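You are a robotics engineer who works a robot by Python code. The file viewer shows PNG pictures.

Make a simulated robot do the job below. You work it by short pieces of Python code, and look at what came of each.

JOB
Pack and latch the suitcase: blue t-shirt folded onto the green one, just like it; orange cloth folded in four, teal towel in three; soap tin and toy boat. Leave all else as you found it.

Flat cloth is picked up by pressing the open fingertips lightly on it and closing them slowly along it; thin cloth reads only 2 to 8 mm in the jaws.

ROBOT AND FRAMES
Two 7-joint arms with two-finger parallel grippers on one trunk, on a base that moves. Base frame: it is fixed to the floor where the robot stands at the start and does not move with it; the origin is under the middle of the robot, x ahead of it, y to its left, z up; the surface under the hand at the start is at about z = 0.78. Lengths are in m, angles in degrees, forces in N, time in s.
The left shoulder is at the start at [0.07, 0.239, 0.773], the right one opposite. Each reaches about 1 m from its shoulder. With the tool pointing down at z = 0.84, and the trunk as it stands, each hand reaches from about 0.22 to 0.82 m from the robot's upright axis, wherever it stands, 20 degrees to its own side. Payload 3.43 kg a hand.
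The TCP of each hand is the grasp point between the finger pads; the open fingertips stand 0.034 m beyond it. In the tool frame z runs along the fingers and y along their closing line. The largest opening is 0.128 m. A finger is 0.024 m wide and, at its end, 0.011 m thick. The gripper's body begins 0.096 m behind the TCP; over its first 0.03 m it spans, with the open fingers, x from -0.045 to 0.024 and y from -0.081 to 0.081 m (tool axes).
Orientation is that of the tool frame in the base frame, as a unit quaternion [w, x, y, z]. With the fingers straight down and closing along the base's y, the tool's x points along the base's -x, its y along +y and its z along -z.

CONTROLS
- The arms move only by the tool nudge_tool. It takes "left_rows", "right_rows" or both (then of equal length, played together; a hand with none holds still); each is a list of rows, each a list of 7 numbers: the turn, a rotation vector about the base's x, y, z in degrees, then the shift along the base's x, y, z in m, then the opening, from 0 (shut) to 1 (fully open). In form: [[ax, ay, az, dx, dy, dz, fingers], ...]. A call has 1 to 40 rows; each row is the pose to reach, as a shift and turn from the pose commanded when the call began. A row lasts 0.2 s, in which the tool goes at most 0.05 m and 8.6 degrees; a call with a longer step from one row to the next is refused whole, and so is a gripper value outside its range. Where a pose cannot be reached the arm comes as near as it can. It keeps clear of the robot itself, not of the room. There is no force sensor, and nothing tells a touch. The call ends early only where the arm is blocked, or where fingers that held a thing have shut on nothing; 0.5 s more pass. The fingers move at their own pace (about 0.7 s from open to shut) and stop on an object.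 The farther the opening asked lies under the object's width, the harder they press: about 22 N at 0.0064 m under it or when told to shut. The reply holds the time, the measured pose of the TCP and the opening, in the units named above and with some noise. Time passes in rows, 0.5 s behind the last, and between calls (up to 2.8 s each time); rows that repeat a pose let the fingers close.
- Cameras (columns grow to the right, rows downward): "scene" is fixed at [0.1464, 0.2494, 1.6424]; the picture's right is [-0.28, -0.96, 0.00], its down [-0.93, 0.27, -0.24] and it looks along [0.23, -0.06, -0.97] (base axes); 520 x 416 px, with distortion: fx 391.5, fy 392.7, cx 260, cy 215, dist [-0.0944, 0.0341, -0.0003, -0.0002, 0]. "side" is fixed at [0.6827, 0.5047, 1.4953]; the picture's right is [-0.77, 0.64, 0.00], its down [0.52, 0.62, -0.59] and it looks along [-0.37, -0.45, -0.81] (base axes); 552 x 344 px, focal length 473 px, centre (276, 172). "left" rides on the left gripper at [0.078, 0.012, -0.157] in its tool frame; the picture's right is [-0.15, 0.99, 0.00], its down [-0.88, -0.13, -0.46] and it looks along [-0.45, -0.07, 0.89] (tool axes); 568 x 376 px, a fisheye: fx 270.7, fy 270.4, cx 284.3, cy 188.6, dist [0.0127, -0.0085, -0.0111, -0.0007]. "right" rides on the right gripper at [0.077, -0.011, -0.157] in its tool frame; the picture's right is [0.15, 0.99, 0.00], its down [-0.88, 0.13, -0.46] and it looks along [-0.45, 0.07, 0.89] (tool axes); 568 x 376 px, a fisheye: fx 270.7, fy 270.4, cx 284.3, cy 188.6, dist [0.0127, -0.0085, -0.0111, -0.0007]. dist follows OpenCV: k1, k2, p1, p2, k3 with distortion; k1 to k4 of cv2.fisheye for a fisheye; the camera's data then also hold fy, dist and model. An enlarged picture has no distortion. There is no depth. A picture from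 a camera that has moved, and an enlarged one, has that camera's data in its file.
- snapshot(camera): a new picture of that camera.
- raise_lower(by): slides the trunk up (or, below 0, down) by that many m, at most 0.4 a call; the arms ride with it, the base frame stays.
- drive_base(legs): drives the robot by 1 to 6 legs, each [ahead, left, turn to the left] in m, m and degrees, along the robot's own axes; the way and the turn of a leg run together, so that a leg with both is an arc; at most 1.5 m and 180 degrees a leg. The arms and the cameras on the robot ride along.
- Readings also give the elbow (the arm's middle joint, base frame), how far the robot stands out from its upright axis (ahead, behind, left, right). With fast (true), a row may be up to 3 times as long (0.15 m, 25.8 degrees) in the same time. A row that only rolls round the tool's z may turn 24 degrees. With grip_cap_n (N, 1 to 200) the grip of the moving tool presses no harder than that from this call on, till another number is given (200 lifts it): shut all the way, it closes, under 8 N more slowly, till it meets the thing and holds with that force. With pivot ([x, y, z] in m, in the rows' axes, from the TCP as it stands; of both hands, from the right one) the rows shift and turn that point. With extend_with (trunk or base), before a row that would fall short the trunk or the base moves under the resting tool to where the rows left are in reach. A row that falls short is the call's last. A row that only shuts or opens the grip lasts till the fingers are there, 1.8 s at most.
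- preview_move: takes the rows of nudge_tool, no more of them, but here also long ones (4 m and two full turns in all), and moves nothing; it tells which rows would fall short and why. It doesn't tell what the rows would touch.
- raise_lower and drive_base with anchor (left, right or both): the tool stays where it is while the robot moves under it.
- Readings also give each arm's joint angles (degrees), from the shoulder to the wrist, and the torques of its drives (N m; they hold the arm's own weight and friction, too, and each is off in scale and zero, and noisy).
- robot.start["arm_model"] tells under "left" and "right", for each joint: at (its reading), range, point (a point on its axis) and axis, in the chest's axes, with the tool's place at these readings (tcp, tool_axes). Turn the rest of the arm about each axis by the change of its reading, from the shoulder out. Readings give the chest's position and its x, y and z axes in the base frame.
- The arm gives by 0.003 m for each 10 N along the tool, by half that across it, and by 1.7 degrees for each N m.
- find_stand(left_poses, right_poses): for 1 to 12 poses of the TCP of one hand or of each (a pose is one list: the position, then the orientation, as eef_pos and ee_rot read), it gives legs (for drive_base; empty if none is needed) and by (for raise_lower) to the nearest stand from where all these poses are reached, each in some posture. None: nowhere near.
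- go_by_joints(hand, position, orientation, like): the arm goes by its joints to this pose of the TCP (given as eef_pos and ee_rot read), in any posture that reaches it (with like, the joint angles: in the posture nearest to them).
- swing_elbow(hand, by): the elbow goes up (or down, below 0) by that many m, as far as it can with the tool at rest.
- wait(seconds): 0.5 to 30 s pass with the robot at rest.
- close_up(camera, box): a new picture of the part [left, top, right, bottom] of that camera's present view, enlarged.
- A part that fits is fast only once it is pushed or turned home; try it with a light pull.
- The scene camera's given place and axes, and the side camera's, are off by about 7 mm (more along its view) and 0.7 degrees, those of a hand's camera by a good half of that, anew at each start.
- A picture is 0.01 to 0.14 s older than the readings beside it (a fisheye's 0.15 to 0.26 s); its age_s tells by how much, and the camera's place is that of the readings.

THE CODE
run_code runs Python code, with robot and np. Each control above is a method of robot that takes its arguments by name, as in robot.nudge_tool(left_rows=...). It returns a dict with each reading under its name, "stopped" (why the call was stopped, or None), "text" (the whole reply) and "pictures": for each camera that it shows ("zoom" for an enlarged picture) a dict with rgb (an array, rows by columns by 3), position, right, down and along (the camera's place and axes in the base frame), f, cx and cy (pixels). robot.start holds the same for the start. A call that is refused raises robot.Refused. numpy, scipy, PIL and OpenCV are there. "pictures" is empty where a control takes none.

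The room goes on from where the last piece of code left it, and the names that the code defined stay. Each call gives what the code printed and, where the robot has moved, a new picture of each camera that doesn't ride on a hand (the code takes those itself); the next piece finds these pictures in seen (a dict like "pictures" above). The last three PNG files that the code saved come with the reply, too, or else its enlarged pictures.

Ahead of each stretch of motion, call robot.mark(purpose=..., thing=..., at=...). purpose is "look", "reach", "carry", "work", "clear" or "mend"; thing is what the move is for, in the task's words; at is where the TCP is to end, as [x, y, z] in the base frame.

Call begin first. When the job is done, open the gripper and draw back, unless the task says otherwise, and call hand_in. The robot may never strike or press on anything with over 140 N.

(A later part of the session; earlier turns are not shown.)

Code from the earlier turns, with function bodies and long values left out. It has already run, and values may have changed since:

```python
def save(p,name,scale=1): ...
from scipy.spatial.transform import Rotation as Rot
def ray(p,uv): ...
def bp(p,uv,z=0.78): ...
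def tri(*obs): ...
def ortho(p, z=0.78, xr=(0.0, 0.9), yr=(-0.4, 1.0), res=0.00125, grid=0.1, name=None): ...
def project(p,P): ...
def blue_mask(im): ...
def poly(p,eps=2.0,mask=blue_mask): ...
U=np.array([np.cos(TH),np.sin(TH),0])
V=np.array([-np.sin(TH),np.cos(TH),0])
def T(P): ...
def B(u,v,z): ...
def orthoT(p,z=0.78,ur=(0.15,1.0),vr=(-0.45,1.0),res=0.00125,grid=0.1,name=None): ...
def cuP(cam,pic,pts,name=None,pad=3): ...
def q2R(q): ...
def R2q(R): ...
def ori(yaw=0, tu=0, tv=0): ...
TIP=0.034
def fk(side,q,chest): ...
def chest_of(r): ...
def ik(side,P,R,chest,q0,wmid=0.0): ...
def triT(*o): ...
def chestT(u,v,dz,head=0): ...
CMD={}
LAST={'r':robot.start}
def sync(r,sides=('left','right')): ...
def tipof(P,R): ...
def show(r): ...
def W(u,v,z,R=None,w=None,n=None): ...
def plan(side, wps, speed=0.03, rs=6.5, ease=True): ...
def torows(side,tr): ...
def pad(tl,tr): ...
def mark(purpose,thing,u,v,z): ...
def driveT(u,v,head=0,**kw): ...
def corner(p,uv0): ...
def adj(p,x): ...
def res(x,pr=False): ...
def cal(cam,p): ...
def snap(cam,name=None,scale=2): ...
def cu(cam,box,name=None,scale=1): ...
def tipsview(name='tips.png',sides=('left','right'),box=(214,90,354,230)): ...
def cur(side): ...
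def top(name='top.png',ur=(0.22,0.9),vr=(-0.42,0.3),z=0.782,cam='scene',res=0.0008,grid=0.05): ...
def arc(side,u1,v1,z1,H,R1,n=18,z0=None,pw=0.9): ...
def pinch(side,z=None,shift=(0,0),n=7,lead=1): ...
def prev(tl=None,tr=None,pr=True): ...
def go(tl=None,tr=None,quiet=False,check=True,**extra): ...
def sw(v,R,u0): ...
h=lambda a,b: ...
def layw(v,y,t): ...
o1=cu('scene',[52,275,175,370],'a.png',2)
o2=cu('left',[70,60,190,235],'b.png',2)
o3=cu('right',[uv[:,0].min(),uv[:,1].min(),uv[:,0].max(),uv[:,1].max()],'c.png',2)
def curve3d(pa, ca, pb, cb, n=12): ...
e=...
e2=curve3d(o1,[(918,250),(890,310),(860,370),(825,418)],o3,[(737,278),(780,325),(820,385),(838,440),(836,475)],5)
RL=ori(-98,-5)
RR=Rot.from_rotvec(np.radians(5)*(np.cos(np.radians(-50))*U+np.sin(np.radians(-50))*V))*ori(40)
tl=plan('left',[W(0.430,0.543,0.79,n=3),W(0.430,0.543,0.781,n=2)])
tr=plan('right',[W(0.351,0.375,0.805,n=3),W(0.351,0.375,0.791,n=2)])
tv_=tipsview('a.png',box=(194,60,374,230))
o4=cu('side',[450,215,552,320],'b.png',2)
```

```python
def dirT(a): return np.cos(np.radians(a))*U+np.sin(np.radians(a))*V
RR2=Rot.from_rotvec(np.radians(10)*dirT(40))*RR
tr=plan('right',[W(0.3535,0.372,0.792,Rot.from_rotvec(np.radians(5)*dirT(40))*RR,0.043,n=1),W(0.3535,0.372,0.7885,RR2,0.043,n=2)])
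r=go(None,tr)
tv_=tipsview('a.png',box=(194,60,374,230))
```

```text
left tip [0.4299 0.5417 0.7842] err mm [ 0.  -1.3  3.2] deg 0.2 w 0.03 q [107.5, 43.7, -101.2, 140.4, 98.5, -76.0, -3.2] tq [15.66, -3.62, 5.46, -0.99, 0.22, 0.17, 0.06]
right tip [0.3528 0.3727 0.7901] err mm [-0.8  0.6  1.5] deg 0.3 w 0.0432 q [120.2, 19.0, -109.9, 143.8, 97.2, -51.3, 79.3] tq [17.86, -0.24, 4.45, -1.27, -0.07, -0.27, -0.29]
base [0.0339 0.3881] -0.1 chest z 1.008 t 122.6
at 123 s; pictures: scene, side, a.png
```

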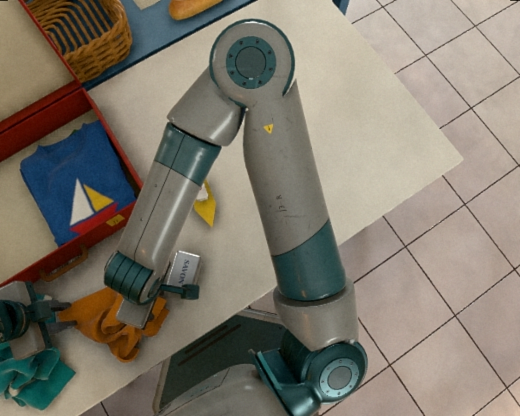

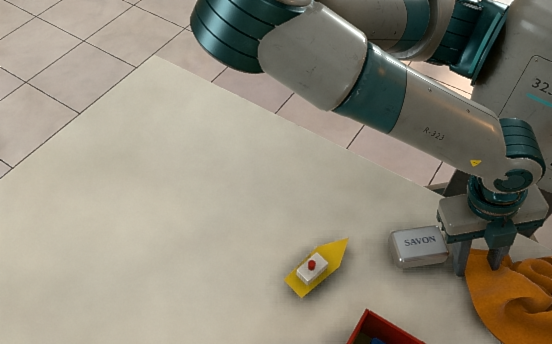

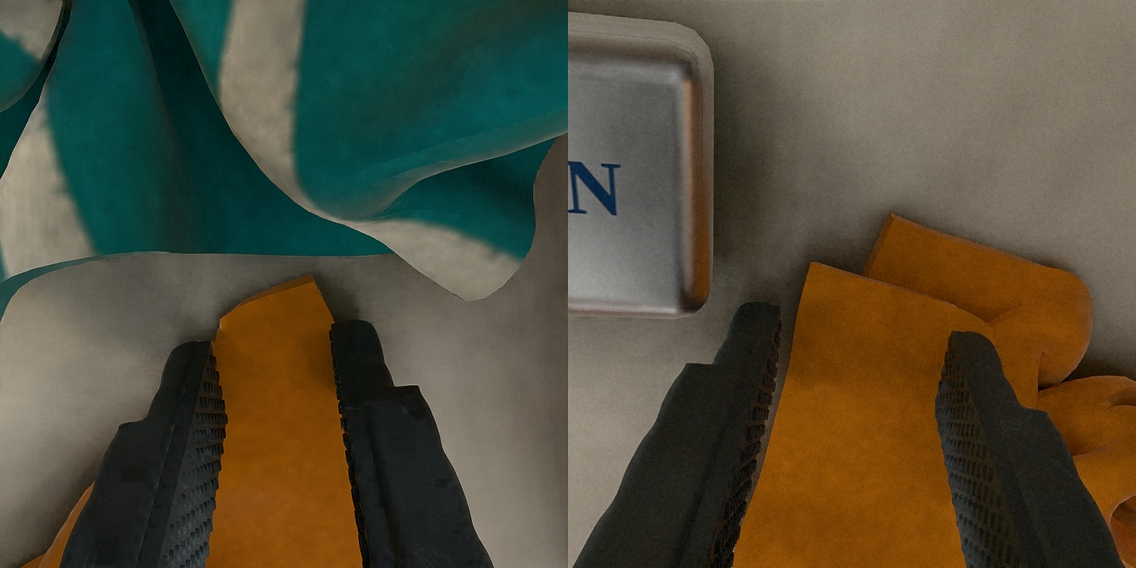

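```python
def pinch(side,z=None,shift=(0,0),n=7,lead=1,dz=0):
    P,R,f=CMD[side];a=T(tipof(P,R));z=a[2] if z is None else z;out=[]
    for i in range(1,n+lead+3):
        s=min(1,i/(n-1));g=np.clip((i-lead)/n,0,1)
        p=B(a[0]+shift[0]*s,a[1]+shift[1]*s,z+dz*s);out.append((p-TIP*R.apply([0,0,1]),R,float(f*(1-g))))
    return out
r=go(pinch('left',0.781,(-0.009,0.001)),pinch('right',0.7882,(-0.010,0.012),dz=0.003))
tv_=tipsview('a.png',box=(194,60,374,230));o4=cu('side',[450,215,552,320],'b.png',2)
```

```text
left tip [0.4213 0.5424 0.7844] err mm [ 0.3 -1.4  3.4] deg 0.3 w 0.0 q [107.6, 43.9, -100.9, 142.1, 98.0, -75.8, -1.6] tq [14.81, -3.72, 5.0, -1.19, 0.11, 0.03, 0.09]
right tip [0.3434 0.3839 0.7926] err mm [-0.1 -0.1  1.3] deg 0.1 w 0.0075 q [120.5, 16.7, -108.6, 143.8, 97.3, -51.1, 82.0] tq [17.59, -0.07, 6.08, -1.43, -0.05, 0.25, -0.15]
base [0.0339 0.3881] -0.1 chest z 1.008 t 130.1
at 130 s; pictures: scene, side, a.png, b.png
```

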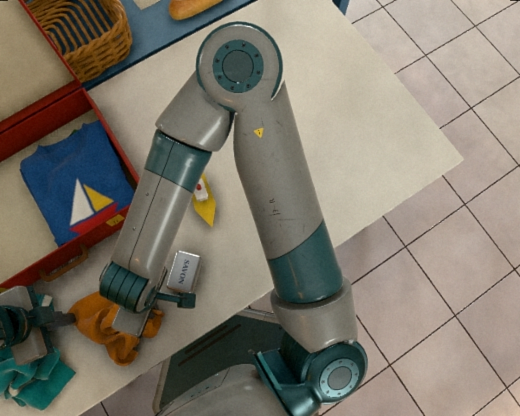

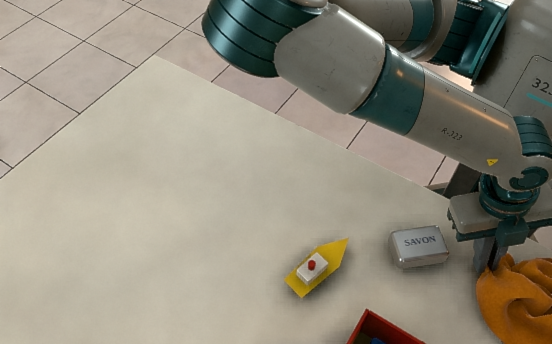

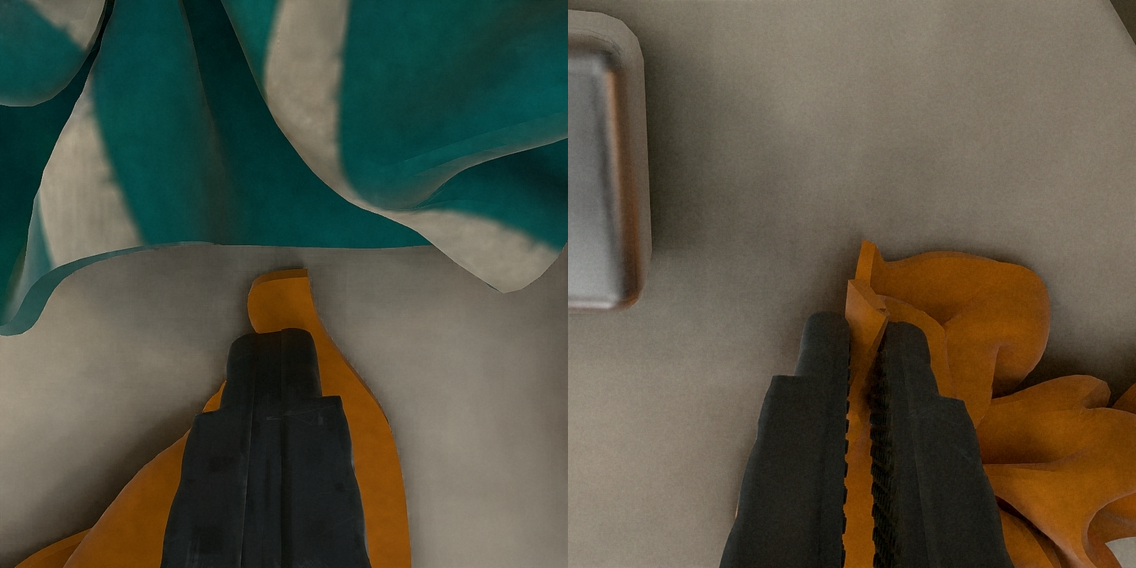

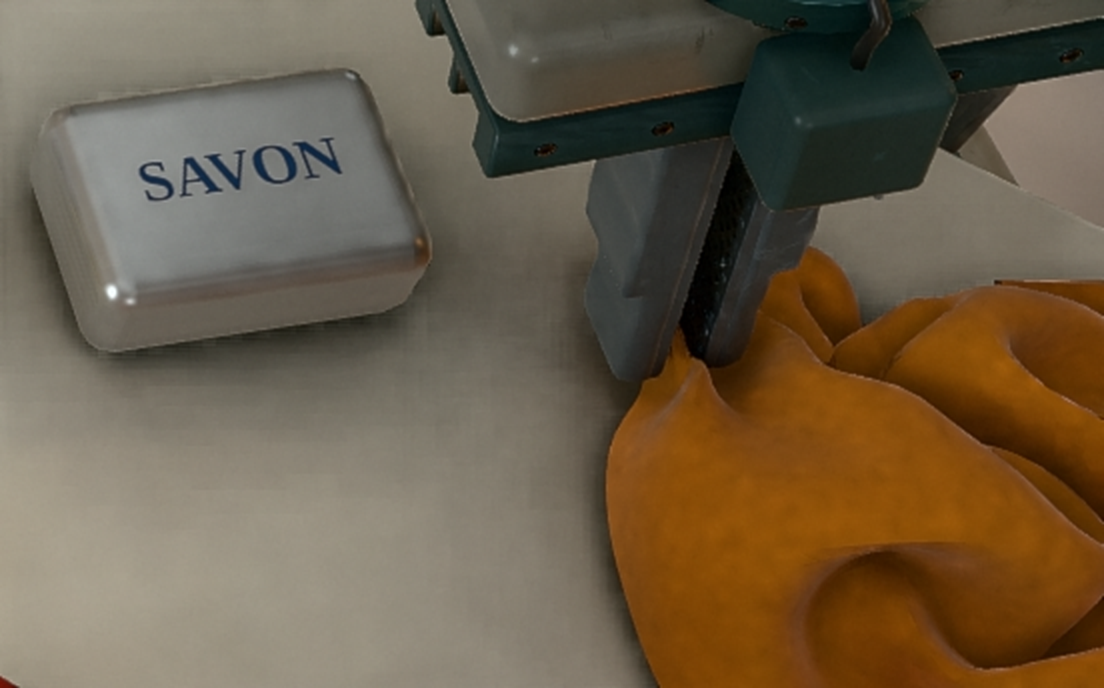

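```python
mark('mend','orange cloth: regrip the left corner',0.41,0.545,0.815)
tl=plan('left',[W(0.421,0.543,0.795,n=2),W(0.415,0.545,0.82,w=0.04,n=3)])
tr=plan('right',[W(0.346,0.384,0.81,n=2),W(0.365,0.385,0.85,n=3)])
r=go(tl,tr)
tv_=tipsview('a.png',box=(174,50,394,250));o4=cu('side',[450,200,552,330],'b.png',2);o1=cu('scene',[52,270,175,370],'c.png',2)
```

```text
left tip [0.4154 0.5439 0.8201] err mm [ 0.3 -1.2  0.1] deg 0.3 w 0.0396 q [112.3, 44.1, -98.6, 142.0, 104.5, -77.2, -2.3] tq [17.87, -3.63, 8.13, -3.0, 0.18, 0.1, 0.03]
right tip [0.3646 0.3851 0.8504] err mm [-0.4  0.   0.3] deg 0.2 w 0.0069 q [125.0, 20.8, -103.4, 138.5, 111.6, -55.5, 69.9] tq [19.17, 0.47, 7.06, -2.9, 0.09, 0.17, -0.3]
base [0.0339 0.3881] -0.1 chest z 1.008 t 131.7
at 132 s; pictures: scene, side, a.png, b.png, c.png
```

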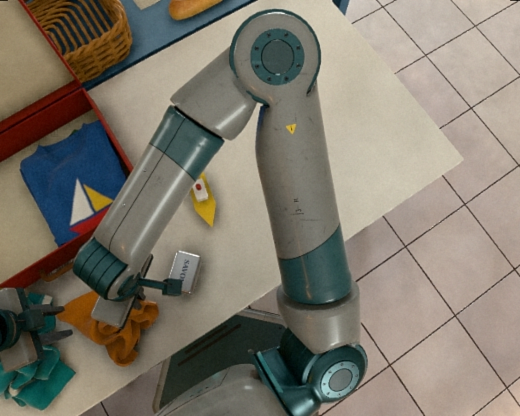

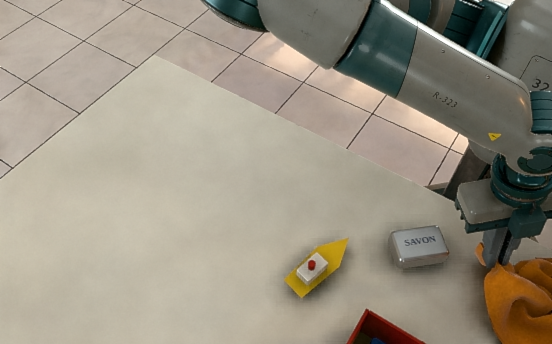

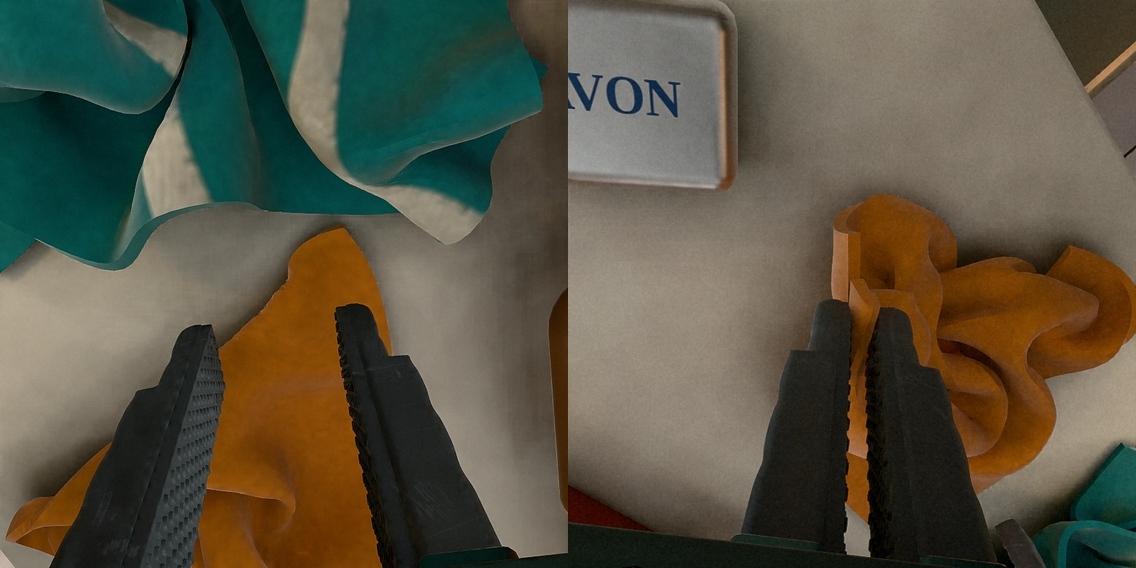

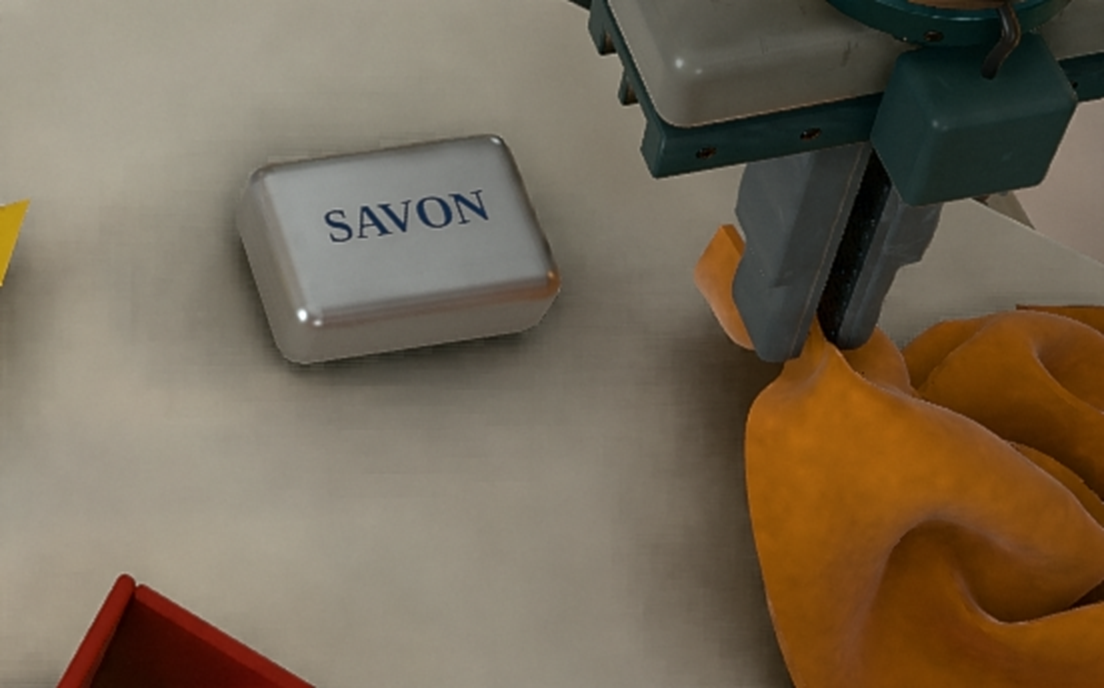

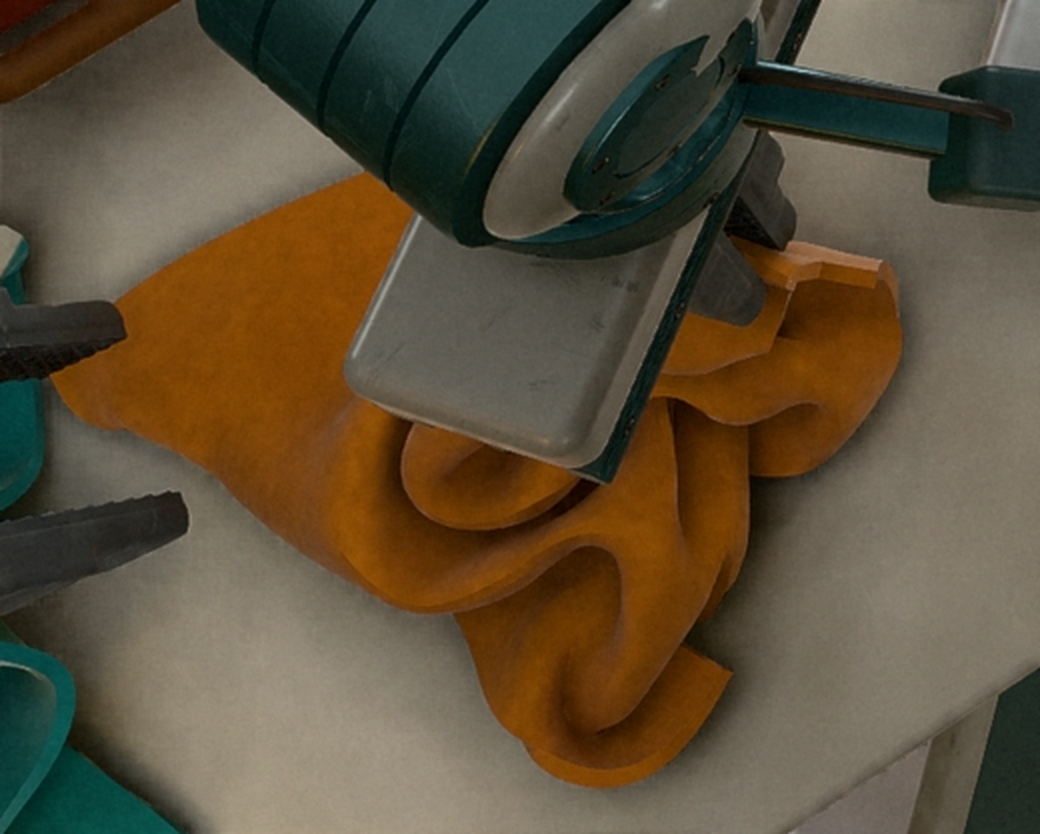

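```python
orthoT(tv_[0],0.783,(0.36,0.49),(0.48,0.6),0.0002,0.01,'a.png');orthoT(o1,0.783,(0.36,0.49),(0.48,0.6),0.0002,0.01,'b.png');
```

```text
at 132 s; pictures: a.png, b.png
```

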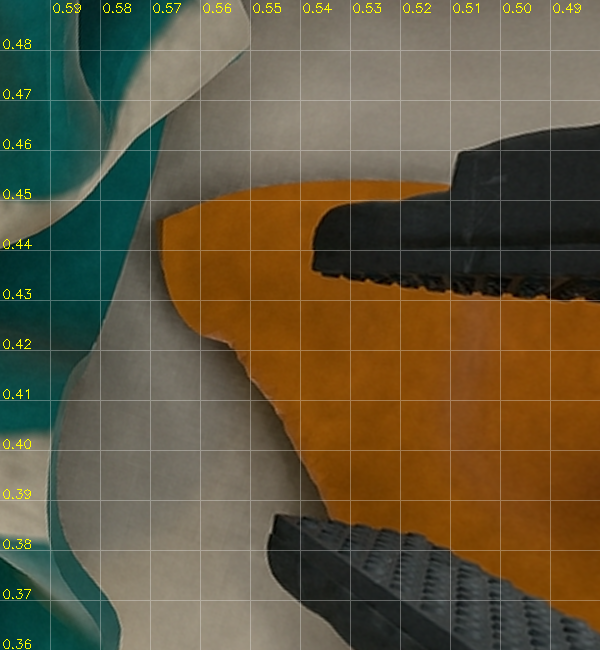

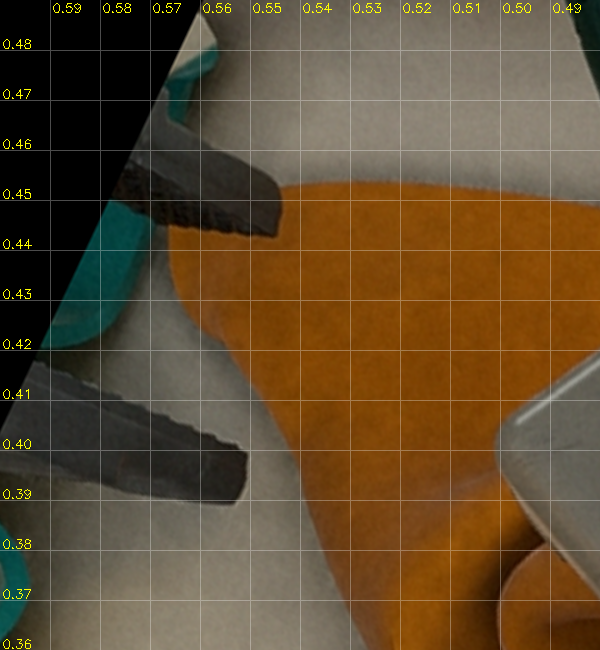

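```python
RL=ori(-90,-3,8)
tl=plan('left',[W(0.441,0.539,0.797,RL,0.033,n=3),W(0.441,0.539,0.782,n=2)])
r=go(tl,None)
a=tipsview('a.png',sides=('left',),box=(194,60,374,230))
r=go(pinch('left',0.7818,(-0.008,0),dz=-0.0005),None)
tv_=tipsview('b.png',box=(194,60,374,230))
```

```text
left tip [0.4408 0.5371 0.7841] err mm [-0.  -1.9  2.1] deg 0.4 w 0.0324 q [106.7, 40.7, -102.1, 131.6, 107.2, -78.3, -3.0] tq [18.23, -2.93, 7.86, -1.59, -0.14, 0.21, 0.08]
right tip [0.3643 0.3849 0.8505] err mm [-0.7 -0.1  0.4] deg 0.1 w 0.0069 q [125.0, 20.8, -103.4, 138.5, 111.5, -55.5, 70.1] tq [18.22, -0.24, 6.72, -3.27, 0.02, 0.18, -0.22]
base [0.0339 0.3881] -0.1 chest z 1.0082 t 133.0
left tip [0.4339 0.5373 0.7838] err mm [ 0.8 -1.7  2.5] deg 0.3 w 0.0075 q [106.8, 40.9, -102.0, 133.1, 106.6, -78.0, -1.7] tq [16.53, -3.55, 6.11, -0.56, 0.49, 0.21, 0.1]
right tip [0.3644 0.3849 0.8503] err mm [-0.6 -0.1  0.2] deg 0.1 w 0.0069 q [125.0, 20.8, -103.4, 138.5, 111.5, -55.5, 70.0] tq [19.04, 0.15, 6.56, -3.42, 0.04, 0.08, -0.17]
base [0.0339 0.3881] -0.1 chest z 1.0081 t 140.2
at 140 s; pictures: scene, side, a.png, b.png
```

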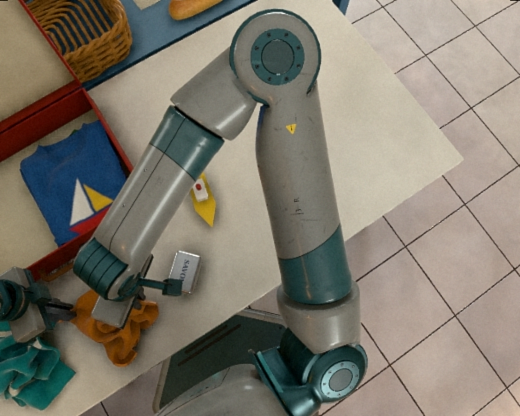

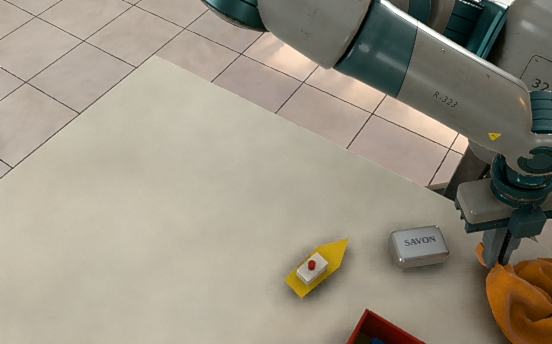

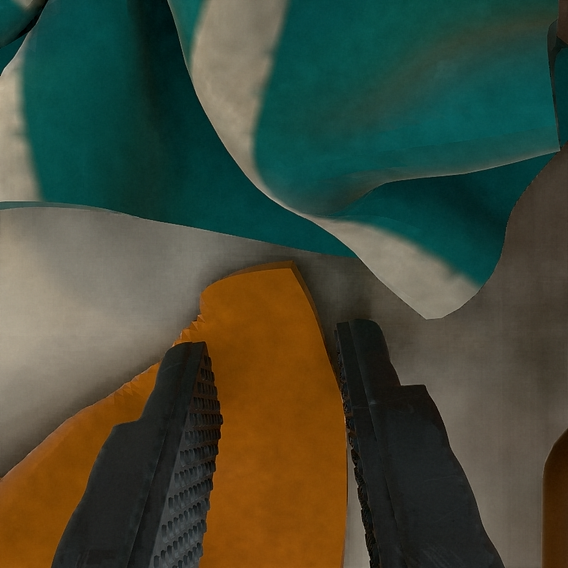

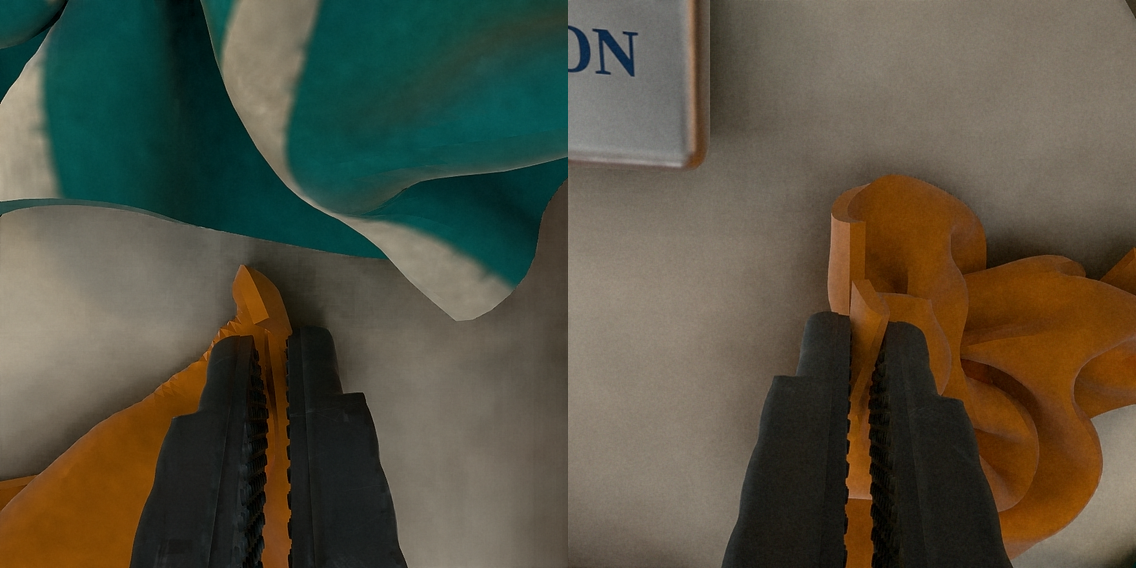

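```python
mark('mend','orange cloth: let the lower layer drop from the right hand',0.352,0.382,0.81)
tr=plan('right',[W(0.352,0.382,0.812,n=3),W(0.354,0.379,0.812,w=0.026,n=2)])
r=go(None,tr)
tv_=tipsview('a.png',sides=('right',),box=(214,80,354,210));save(tv_[0],'a.png',2);o4=cu('side',[450,215,552,320],'b.png',2);o1=cu('scene',[100,280,175,350],'c.png',2)
```

```text
left tip [0.4339 0.5373 0.7837] err mm [ 0.8 -1.7  2.4] deg 0.3 w 0.0075 q [106.8, 40.9, -102.0, 133.1, 106.6, -78.0, -1.7] tq [16.72, -3.53, 6.12, -0.69, 0.47, 0.21, 0.1]
right tip [0.3537 0.3791 0.8118] err mm [-0.3  0.1 -0.2] deg 0.1 w 0.0261 q [122.2, 19.1, -107.2, 142.2, 102.8, -52.4, 76.6] tq [18.98, 1.1, 6.47, -2.26, 0.02, 0.19, -0.17]
base [0.0339 0.3881] -0.1 chest z 1.0081 t 141.7
at 142 s; pictures: scene, side, a.png, b.png, c.png
```

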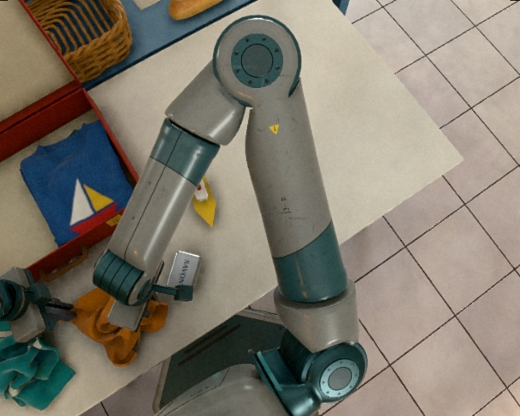

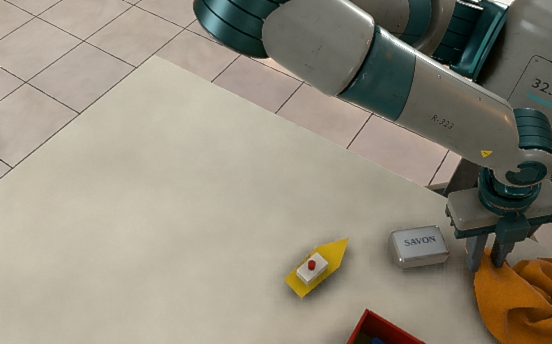

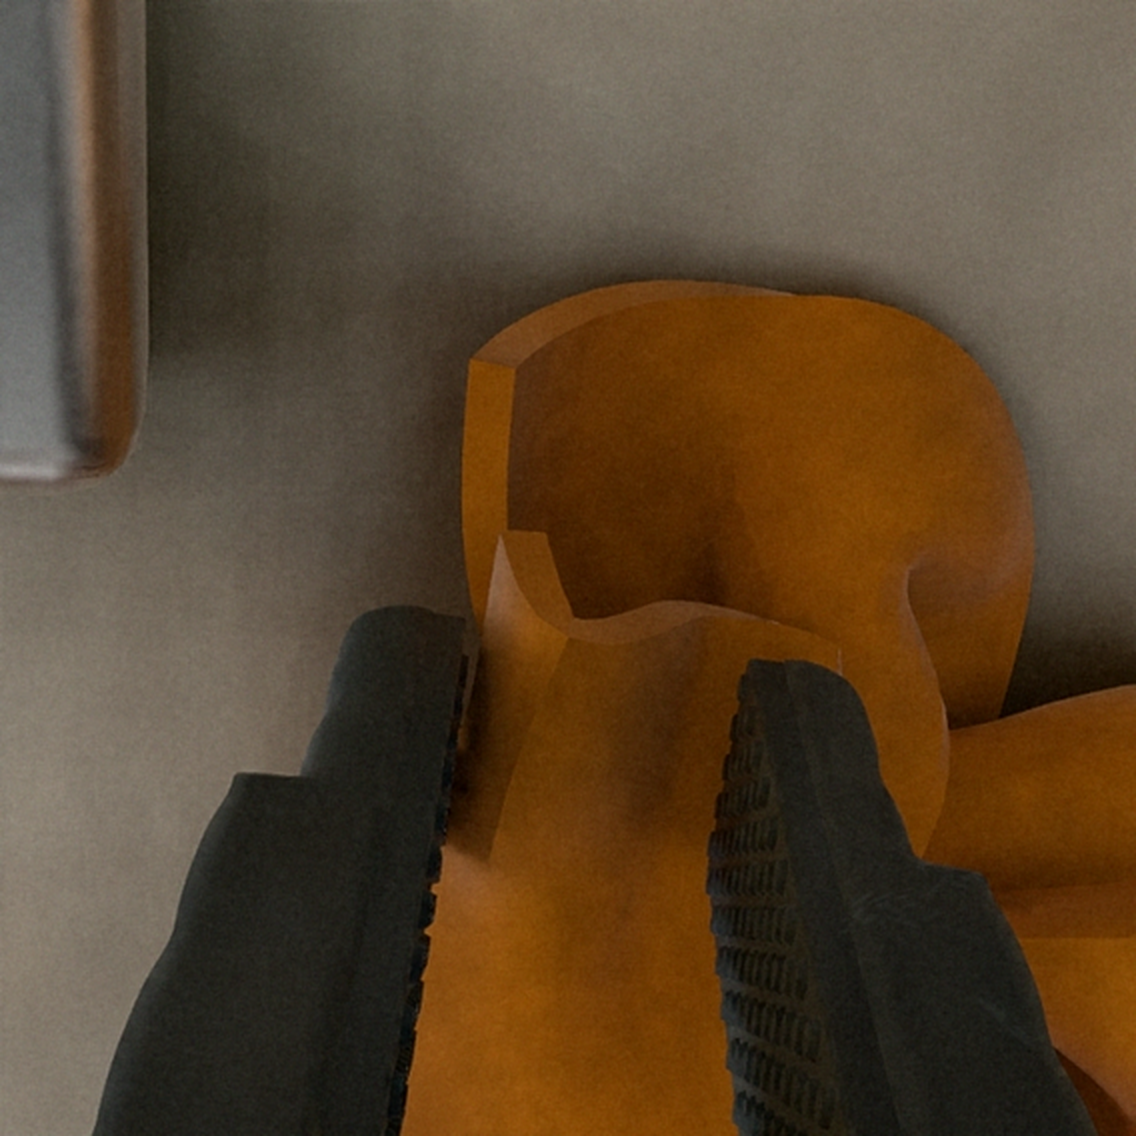

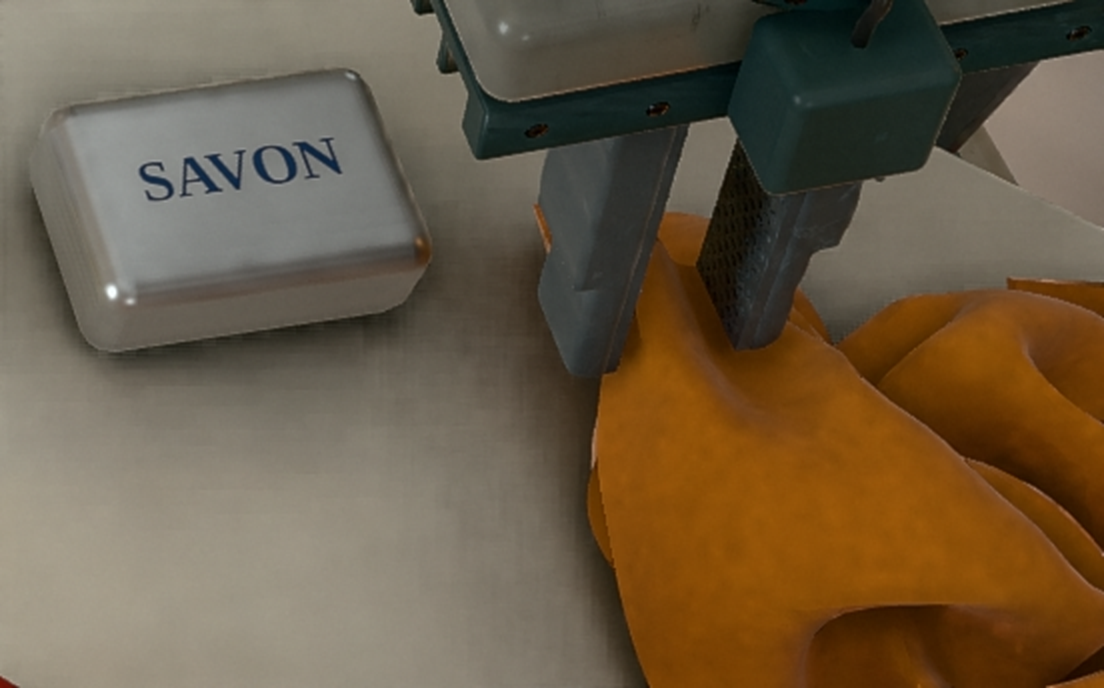

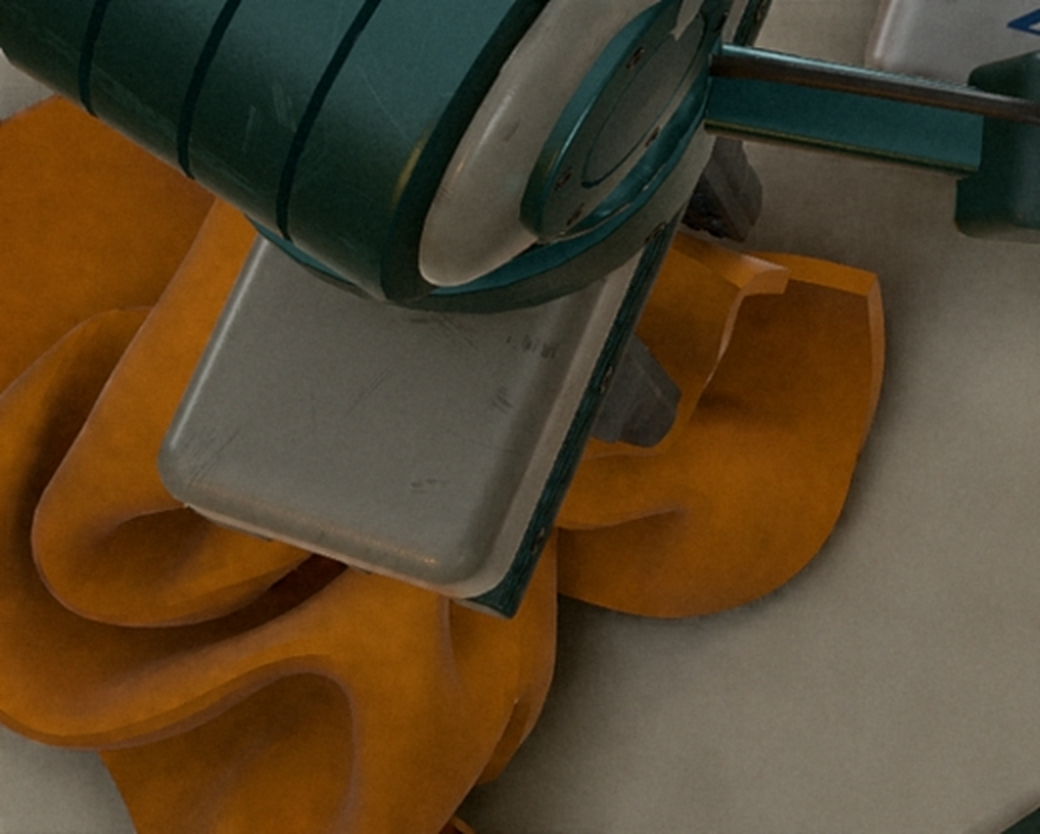

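```python
q=tv_[0]
print('lower corner',triT((q,h(470,360)),(o1,h(878,274))),triT((q,h(470,360)),(o4,h(537,207))))
print('top corner',triT((q,h(500,535)),(o1,h(788,268))))
print('ridge',triT((q,h(570,640)),(o1,h(742,293))),triT((q,h(570,640)),(o4,h(657,242))))
P,Rr,_=CMD['right']
def tool(side,X):
    r=LAST['r'];return (q2R(r[side+'_ee_rot']).inv().apply(X-np.array(r[side+'_eef_pos']))*1000).round(1)
for nm,ob in [('lower',((q,h(470,360)),(o4,h(537,207)))),('top',((q,h(500,535)),(o1,h(788,268)))),('ridge',((q,h(570,640)),(o4,h(657,242))))]:
    print(nm,tool('right',tri(*ob)[0]))
```

```text
lower corner (array([0.3339, 0.3442, 0.8025]), [0.001, 0.001]) (array([0.3345, 0.3449, 0.8038]), [0.0009, 0.0009])
top corner (array([0.342 , 0.3553, 0.8121]), [0.0008, 0.0008])
ridge (array([0.3409, 0.3612, 0.8267]), [0.0014, 0.0014]) (array([0.342 , 0.3673, 0.8225]), [0.0042, 0.0042])
lower [ 37.  -15.   36.3]
top [ 23.9 -10.5  29.8]
ridge [15.5  0.4 21.8]
at 142 s; pictures: none, as the robot has not moved
```

```python
a=cur('right')
tr=plan('right',[W(a[0]-0.0005,a[1]+0.0003,a[2]+0.0035,n=1),W(a[0]-0.0005,a[1]+0.0003,a[2]+0.0035,w=0.0,n=5),W(a[0]-0.0005,a[1]+0.0003,a[2]+0.0035,n=2)],ease=False)
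r=go(None,tr)
if r['right_gripper_width']>0.002:
    mark('carry','orange cloth: lift by two corners',0.42,0.34,0.90)
    tl=plan('left',[W(0.432,0.539,0.81,n=2),W(0.42,0.55,0.90,ori(-90,-5,0),n=5)])
    tr=plan('right',[W(0.358,0.378,0.84,n=2),W(0.40,0.355,0.90,ori(72,5,0),n=5)])
    r=go(tl,tr)
tv_=tipsview('a.png',box=(144,20,424,280));o4=cu('side',[430,190,552,344],'b.png',2);o1=cu('scene',[0,230,190,390],'c.png',2)
```

```text
left tip [0.4339 0.5373 0.7838] err mm [ 0.8 -1.7  2.5] deg 0.3 w 0.0075 q [106.8, 40.9, -102.0, 133.1, 106.6, -78.0, -1.7] tq [16.59, -3.38, 6.5, -0.6, 0.44, 0.2, 0.11]
right tip [0.3533 0.3789 0.8155] err mm [-0.2 -0.5 -0.1] deg 0.2 w 0.0051 q [122.5, 19.5, -106.8, 142.3, 103.3, -52.5, 76.3] tq [18.67, -0.02, 6.57, -2.32, 0.07, 0.17, -0.26]
base [0.0339 0.3881] -0.1 chest z 1.0081 t 144.3
left tip [0.4206 0.5488 0.8999] err mm [ 0.6 -1.2 -0.1] deg 0.3 w 0.0066 q [120.8, 45.2, -93.9, 136.2, 117.8, -82.1, -0.7] tq [17.22, -5.7, 8.11, -4.44, 0.06, 0.1, 0.09]
right tip [0.4001 0.3552 0.8997] err mm [ 0.2  0.  -0.3] deg 0.3 w 0.0048 q [124.6, 24.5, -96.0, 132.1, 118.4, -71.2, 30.9] tq [19.43, -1.22, 6.8, -3.95, -0.06, -0.09, -0.23]
base [0.0339 0.3881] -0.1 chest z 1.0076 t 146.3
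at 147 s; pictures: scene, side, a.png, b.png, c.png
```

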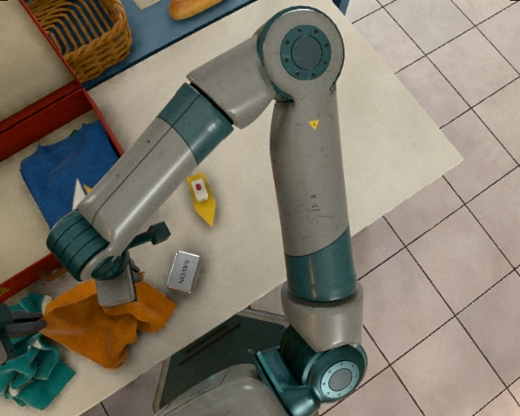

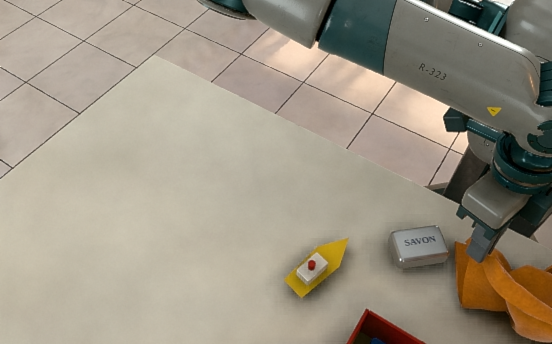

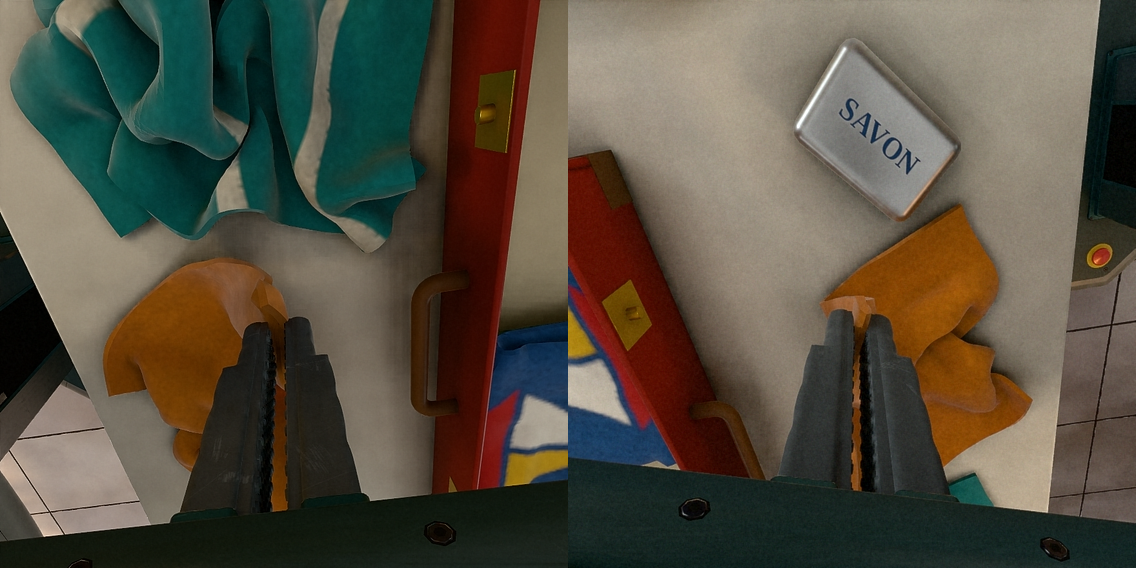

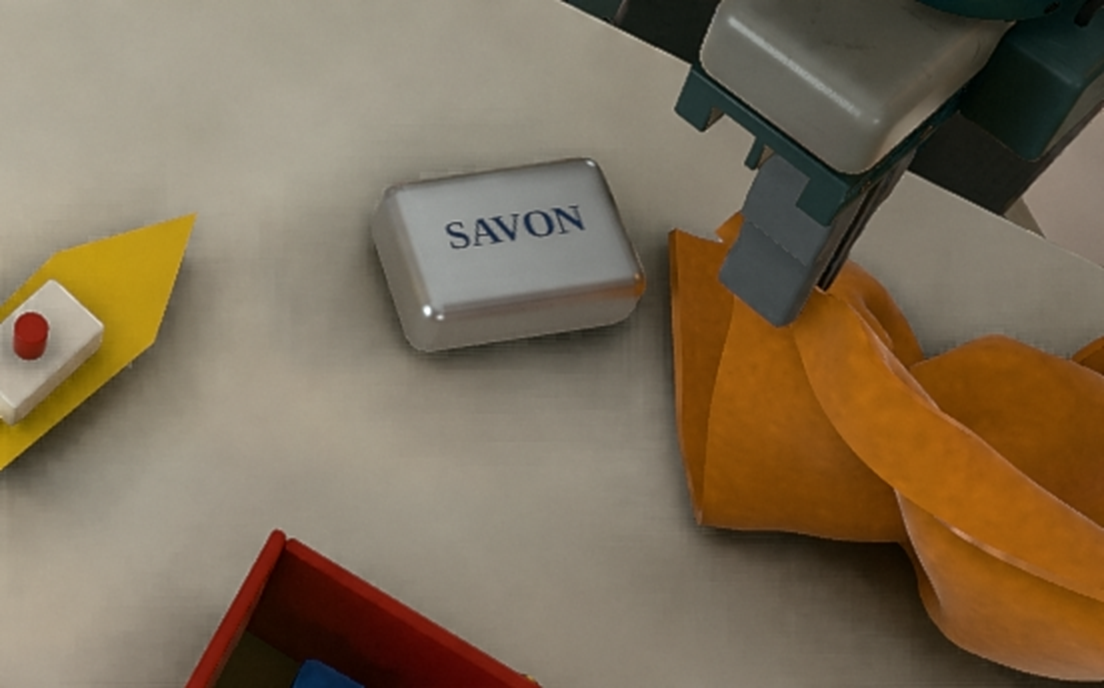

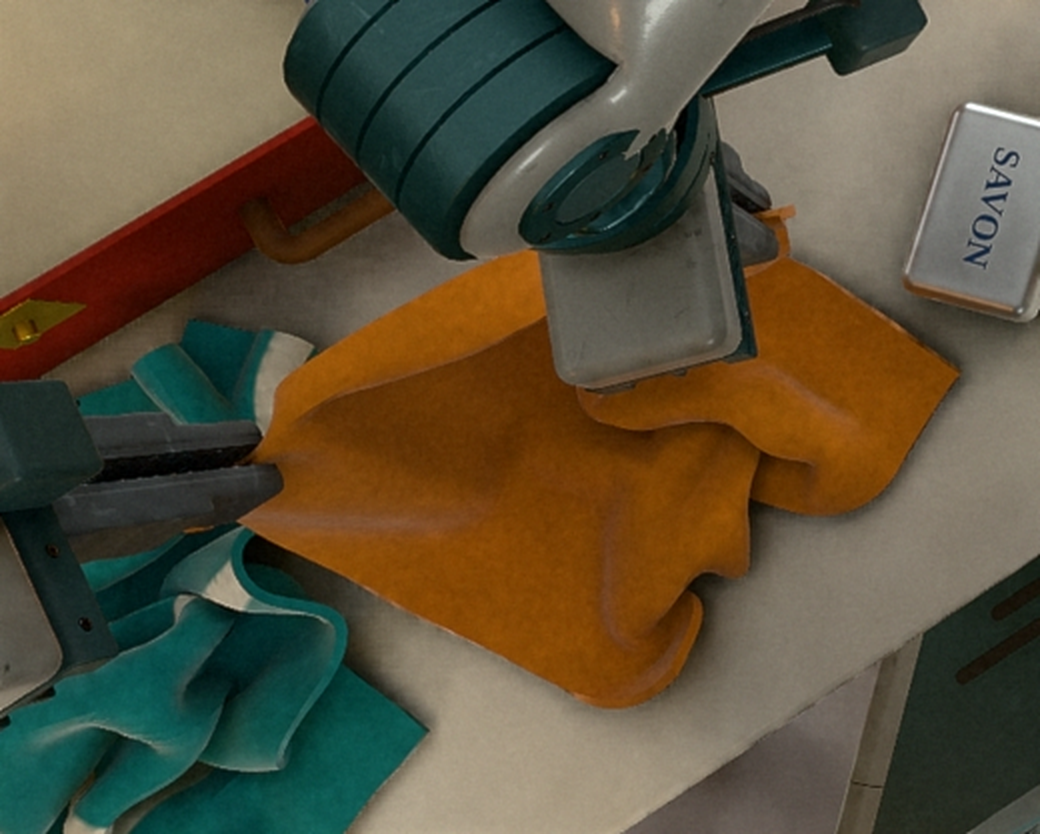

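```python
mark('carry','orange cloth: lift and spread',0.44,0.33,1.09)
tl=plan('left',[W(0.425,0.555,0.99,ori(-90,-5,-8),n=5),W(0.43,0.56,1.09,ori(-90,-5,-15),n=6)])
tr=plan('right',[W(0.42,0.342,0.99,ori(90,5,-8),n=5),W(0.43,0.335,1.09,ori(90,5,-15),n=6)])
r=go(tl,tr)
snap('left','a.png');snap('right','b.png');o1=cu('scene',[0,180,220,400],'c.png',2)
```

```text
left tip [0.4301 0.5585 1.0898] err mm [ 0.2 -1.6 -0.2] deg 0.3 w 0.0021 q [138.4, 44.2, -83.2, 123.2, 127.6, -96.0, -4.4] tq [13.78, -7.75, 6.31, -6.86, -0.16, 0.17, 0.13]
right tip [0.4299 0.335  1.09  ] err mm [-0.1 -0.  -0. ] deg 0.2 w 0.0048 q [138.9, 28.0, -83.9, 118.3, 126.2, -89.3, 4.6] tq [15.32, -2.3, 5.65, -5.8, -0.29, 0.11, -0.15]
base [0.0339 0.3881] -0.1 chest z 1.0074 t 150.3
at 153 s; pictures: scene, side, a.png, b.png, c.png
```

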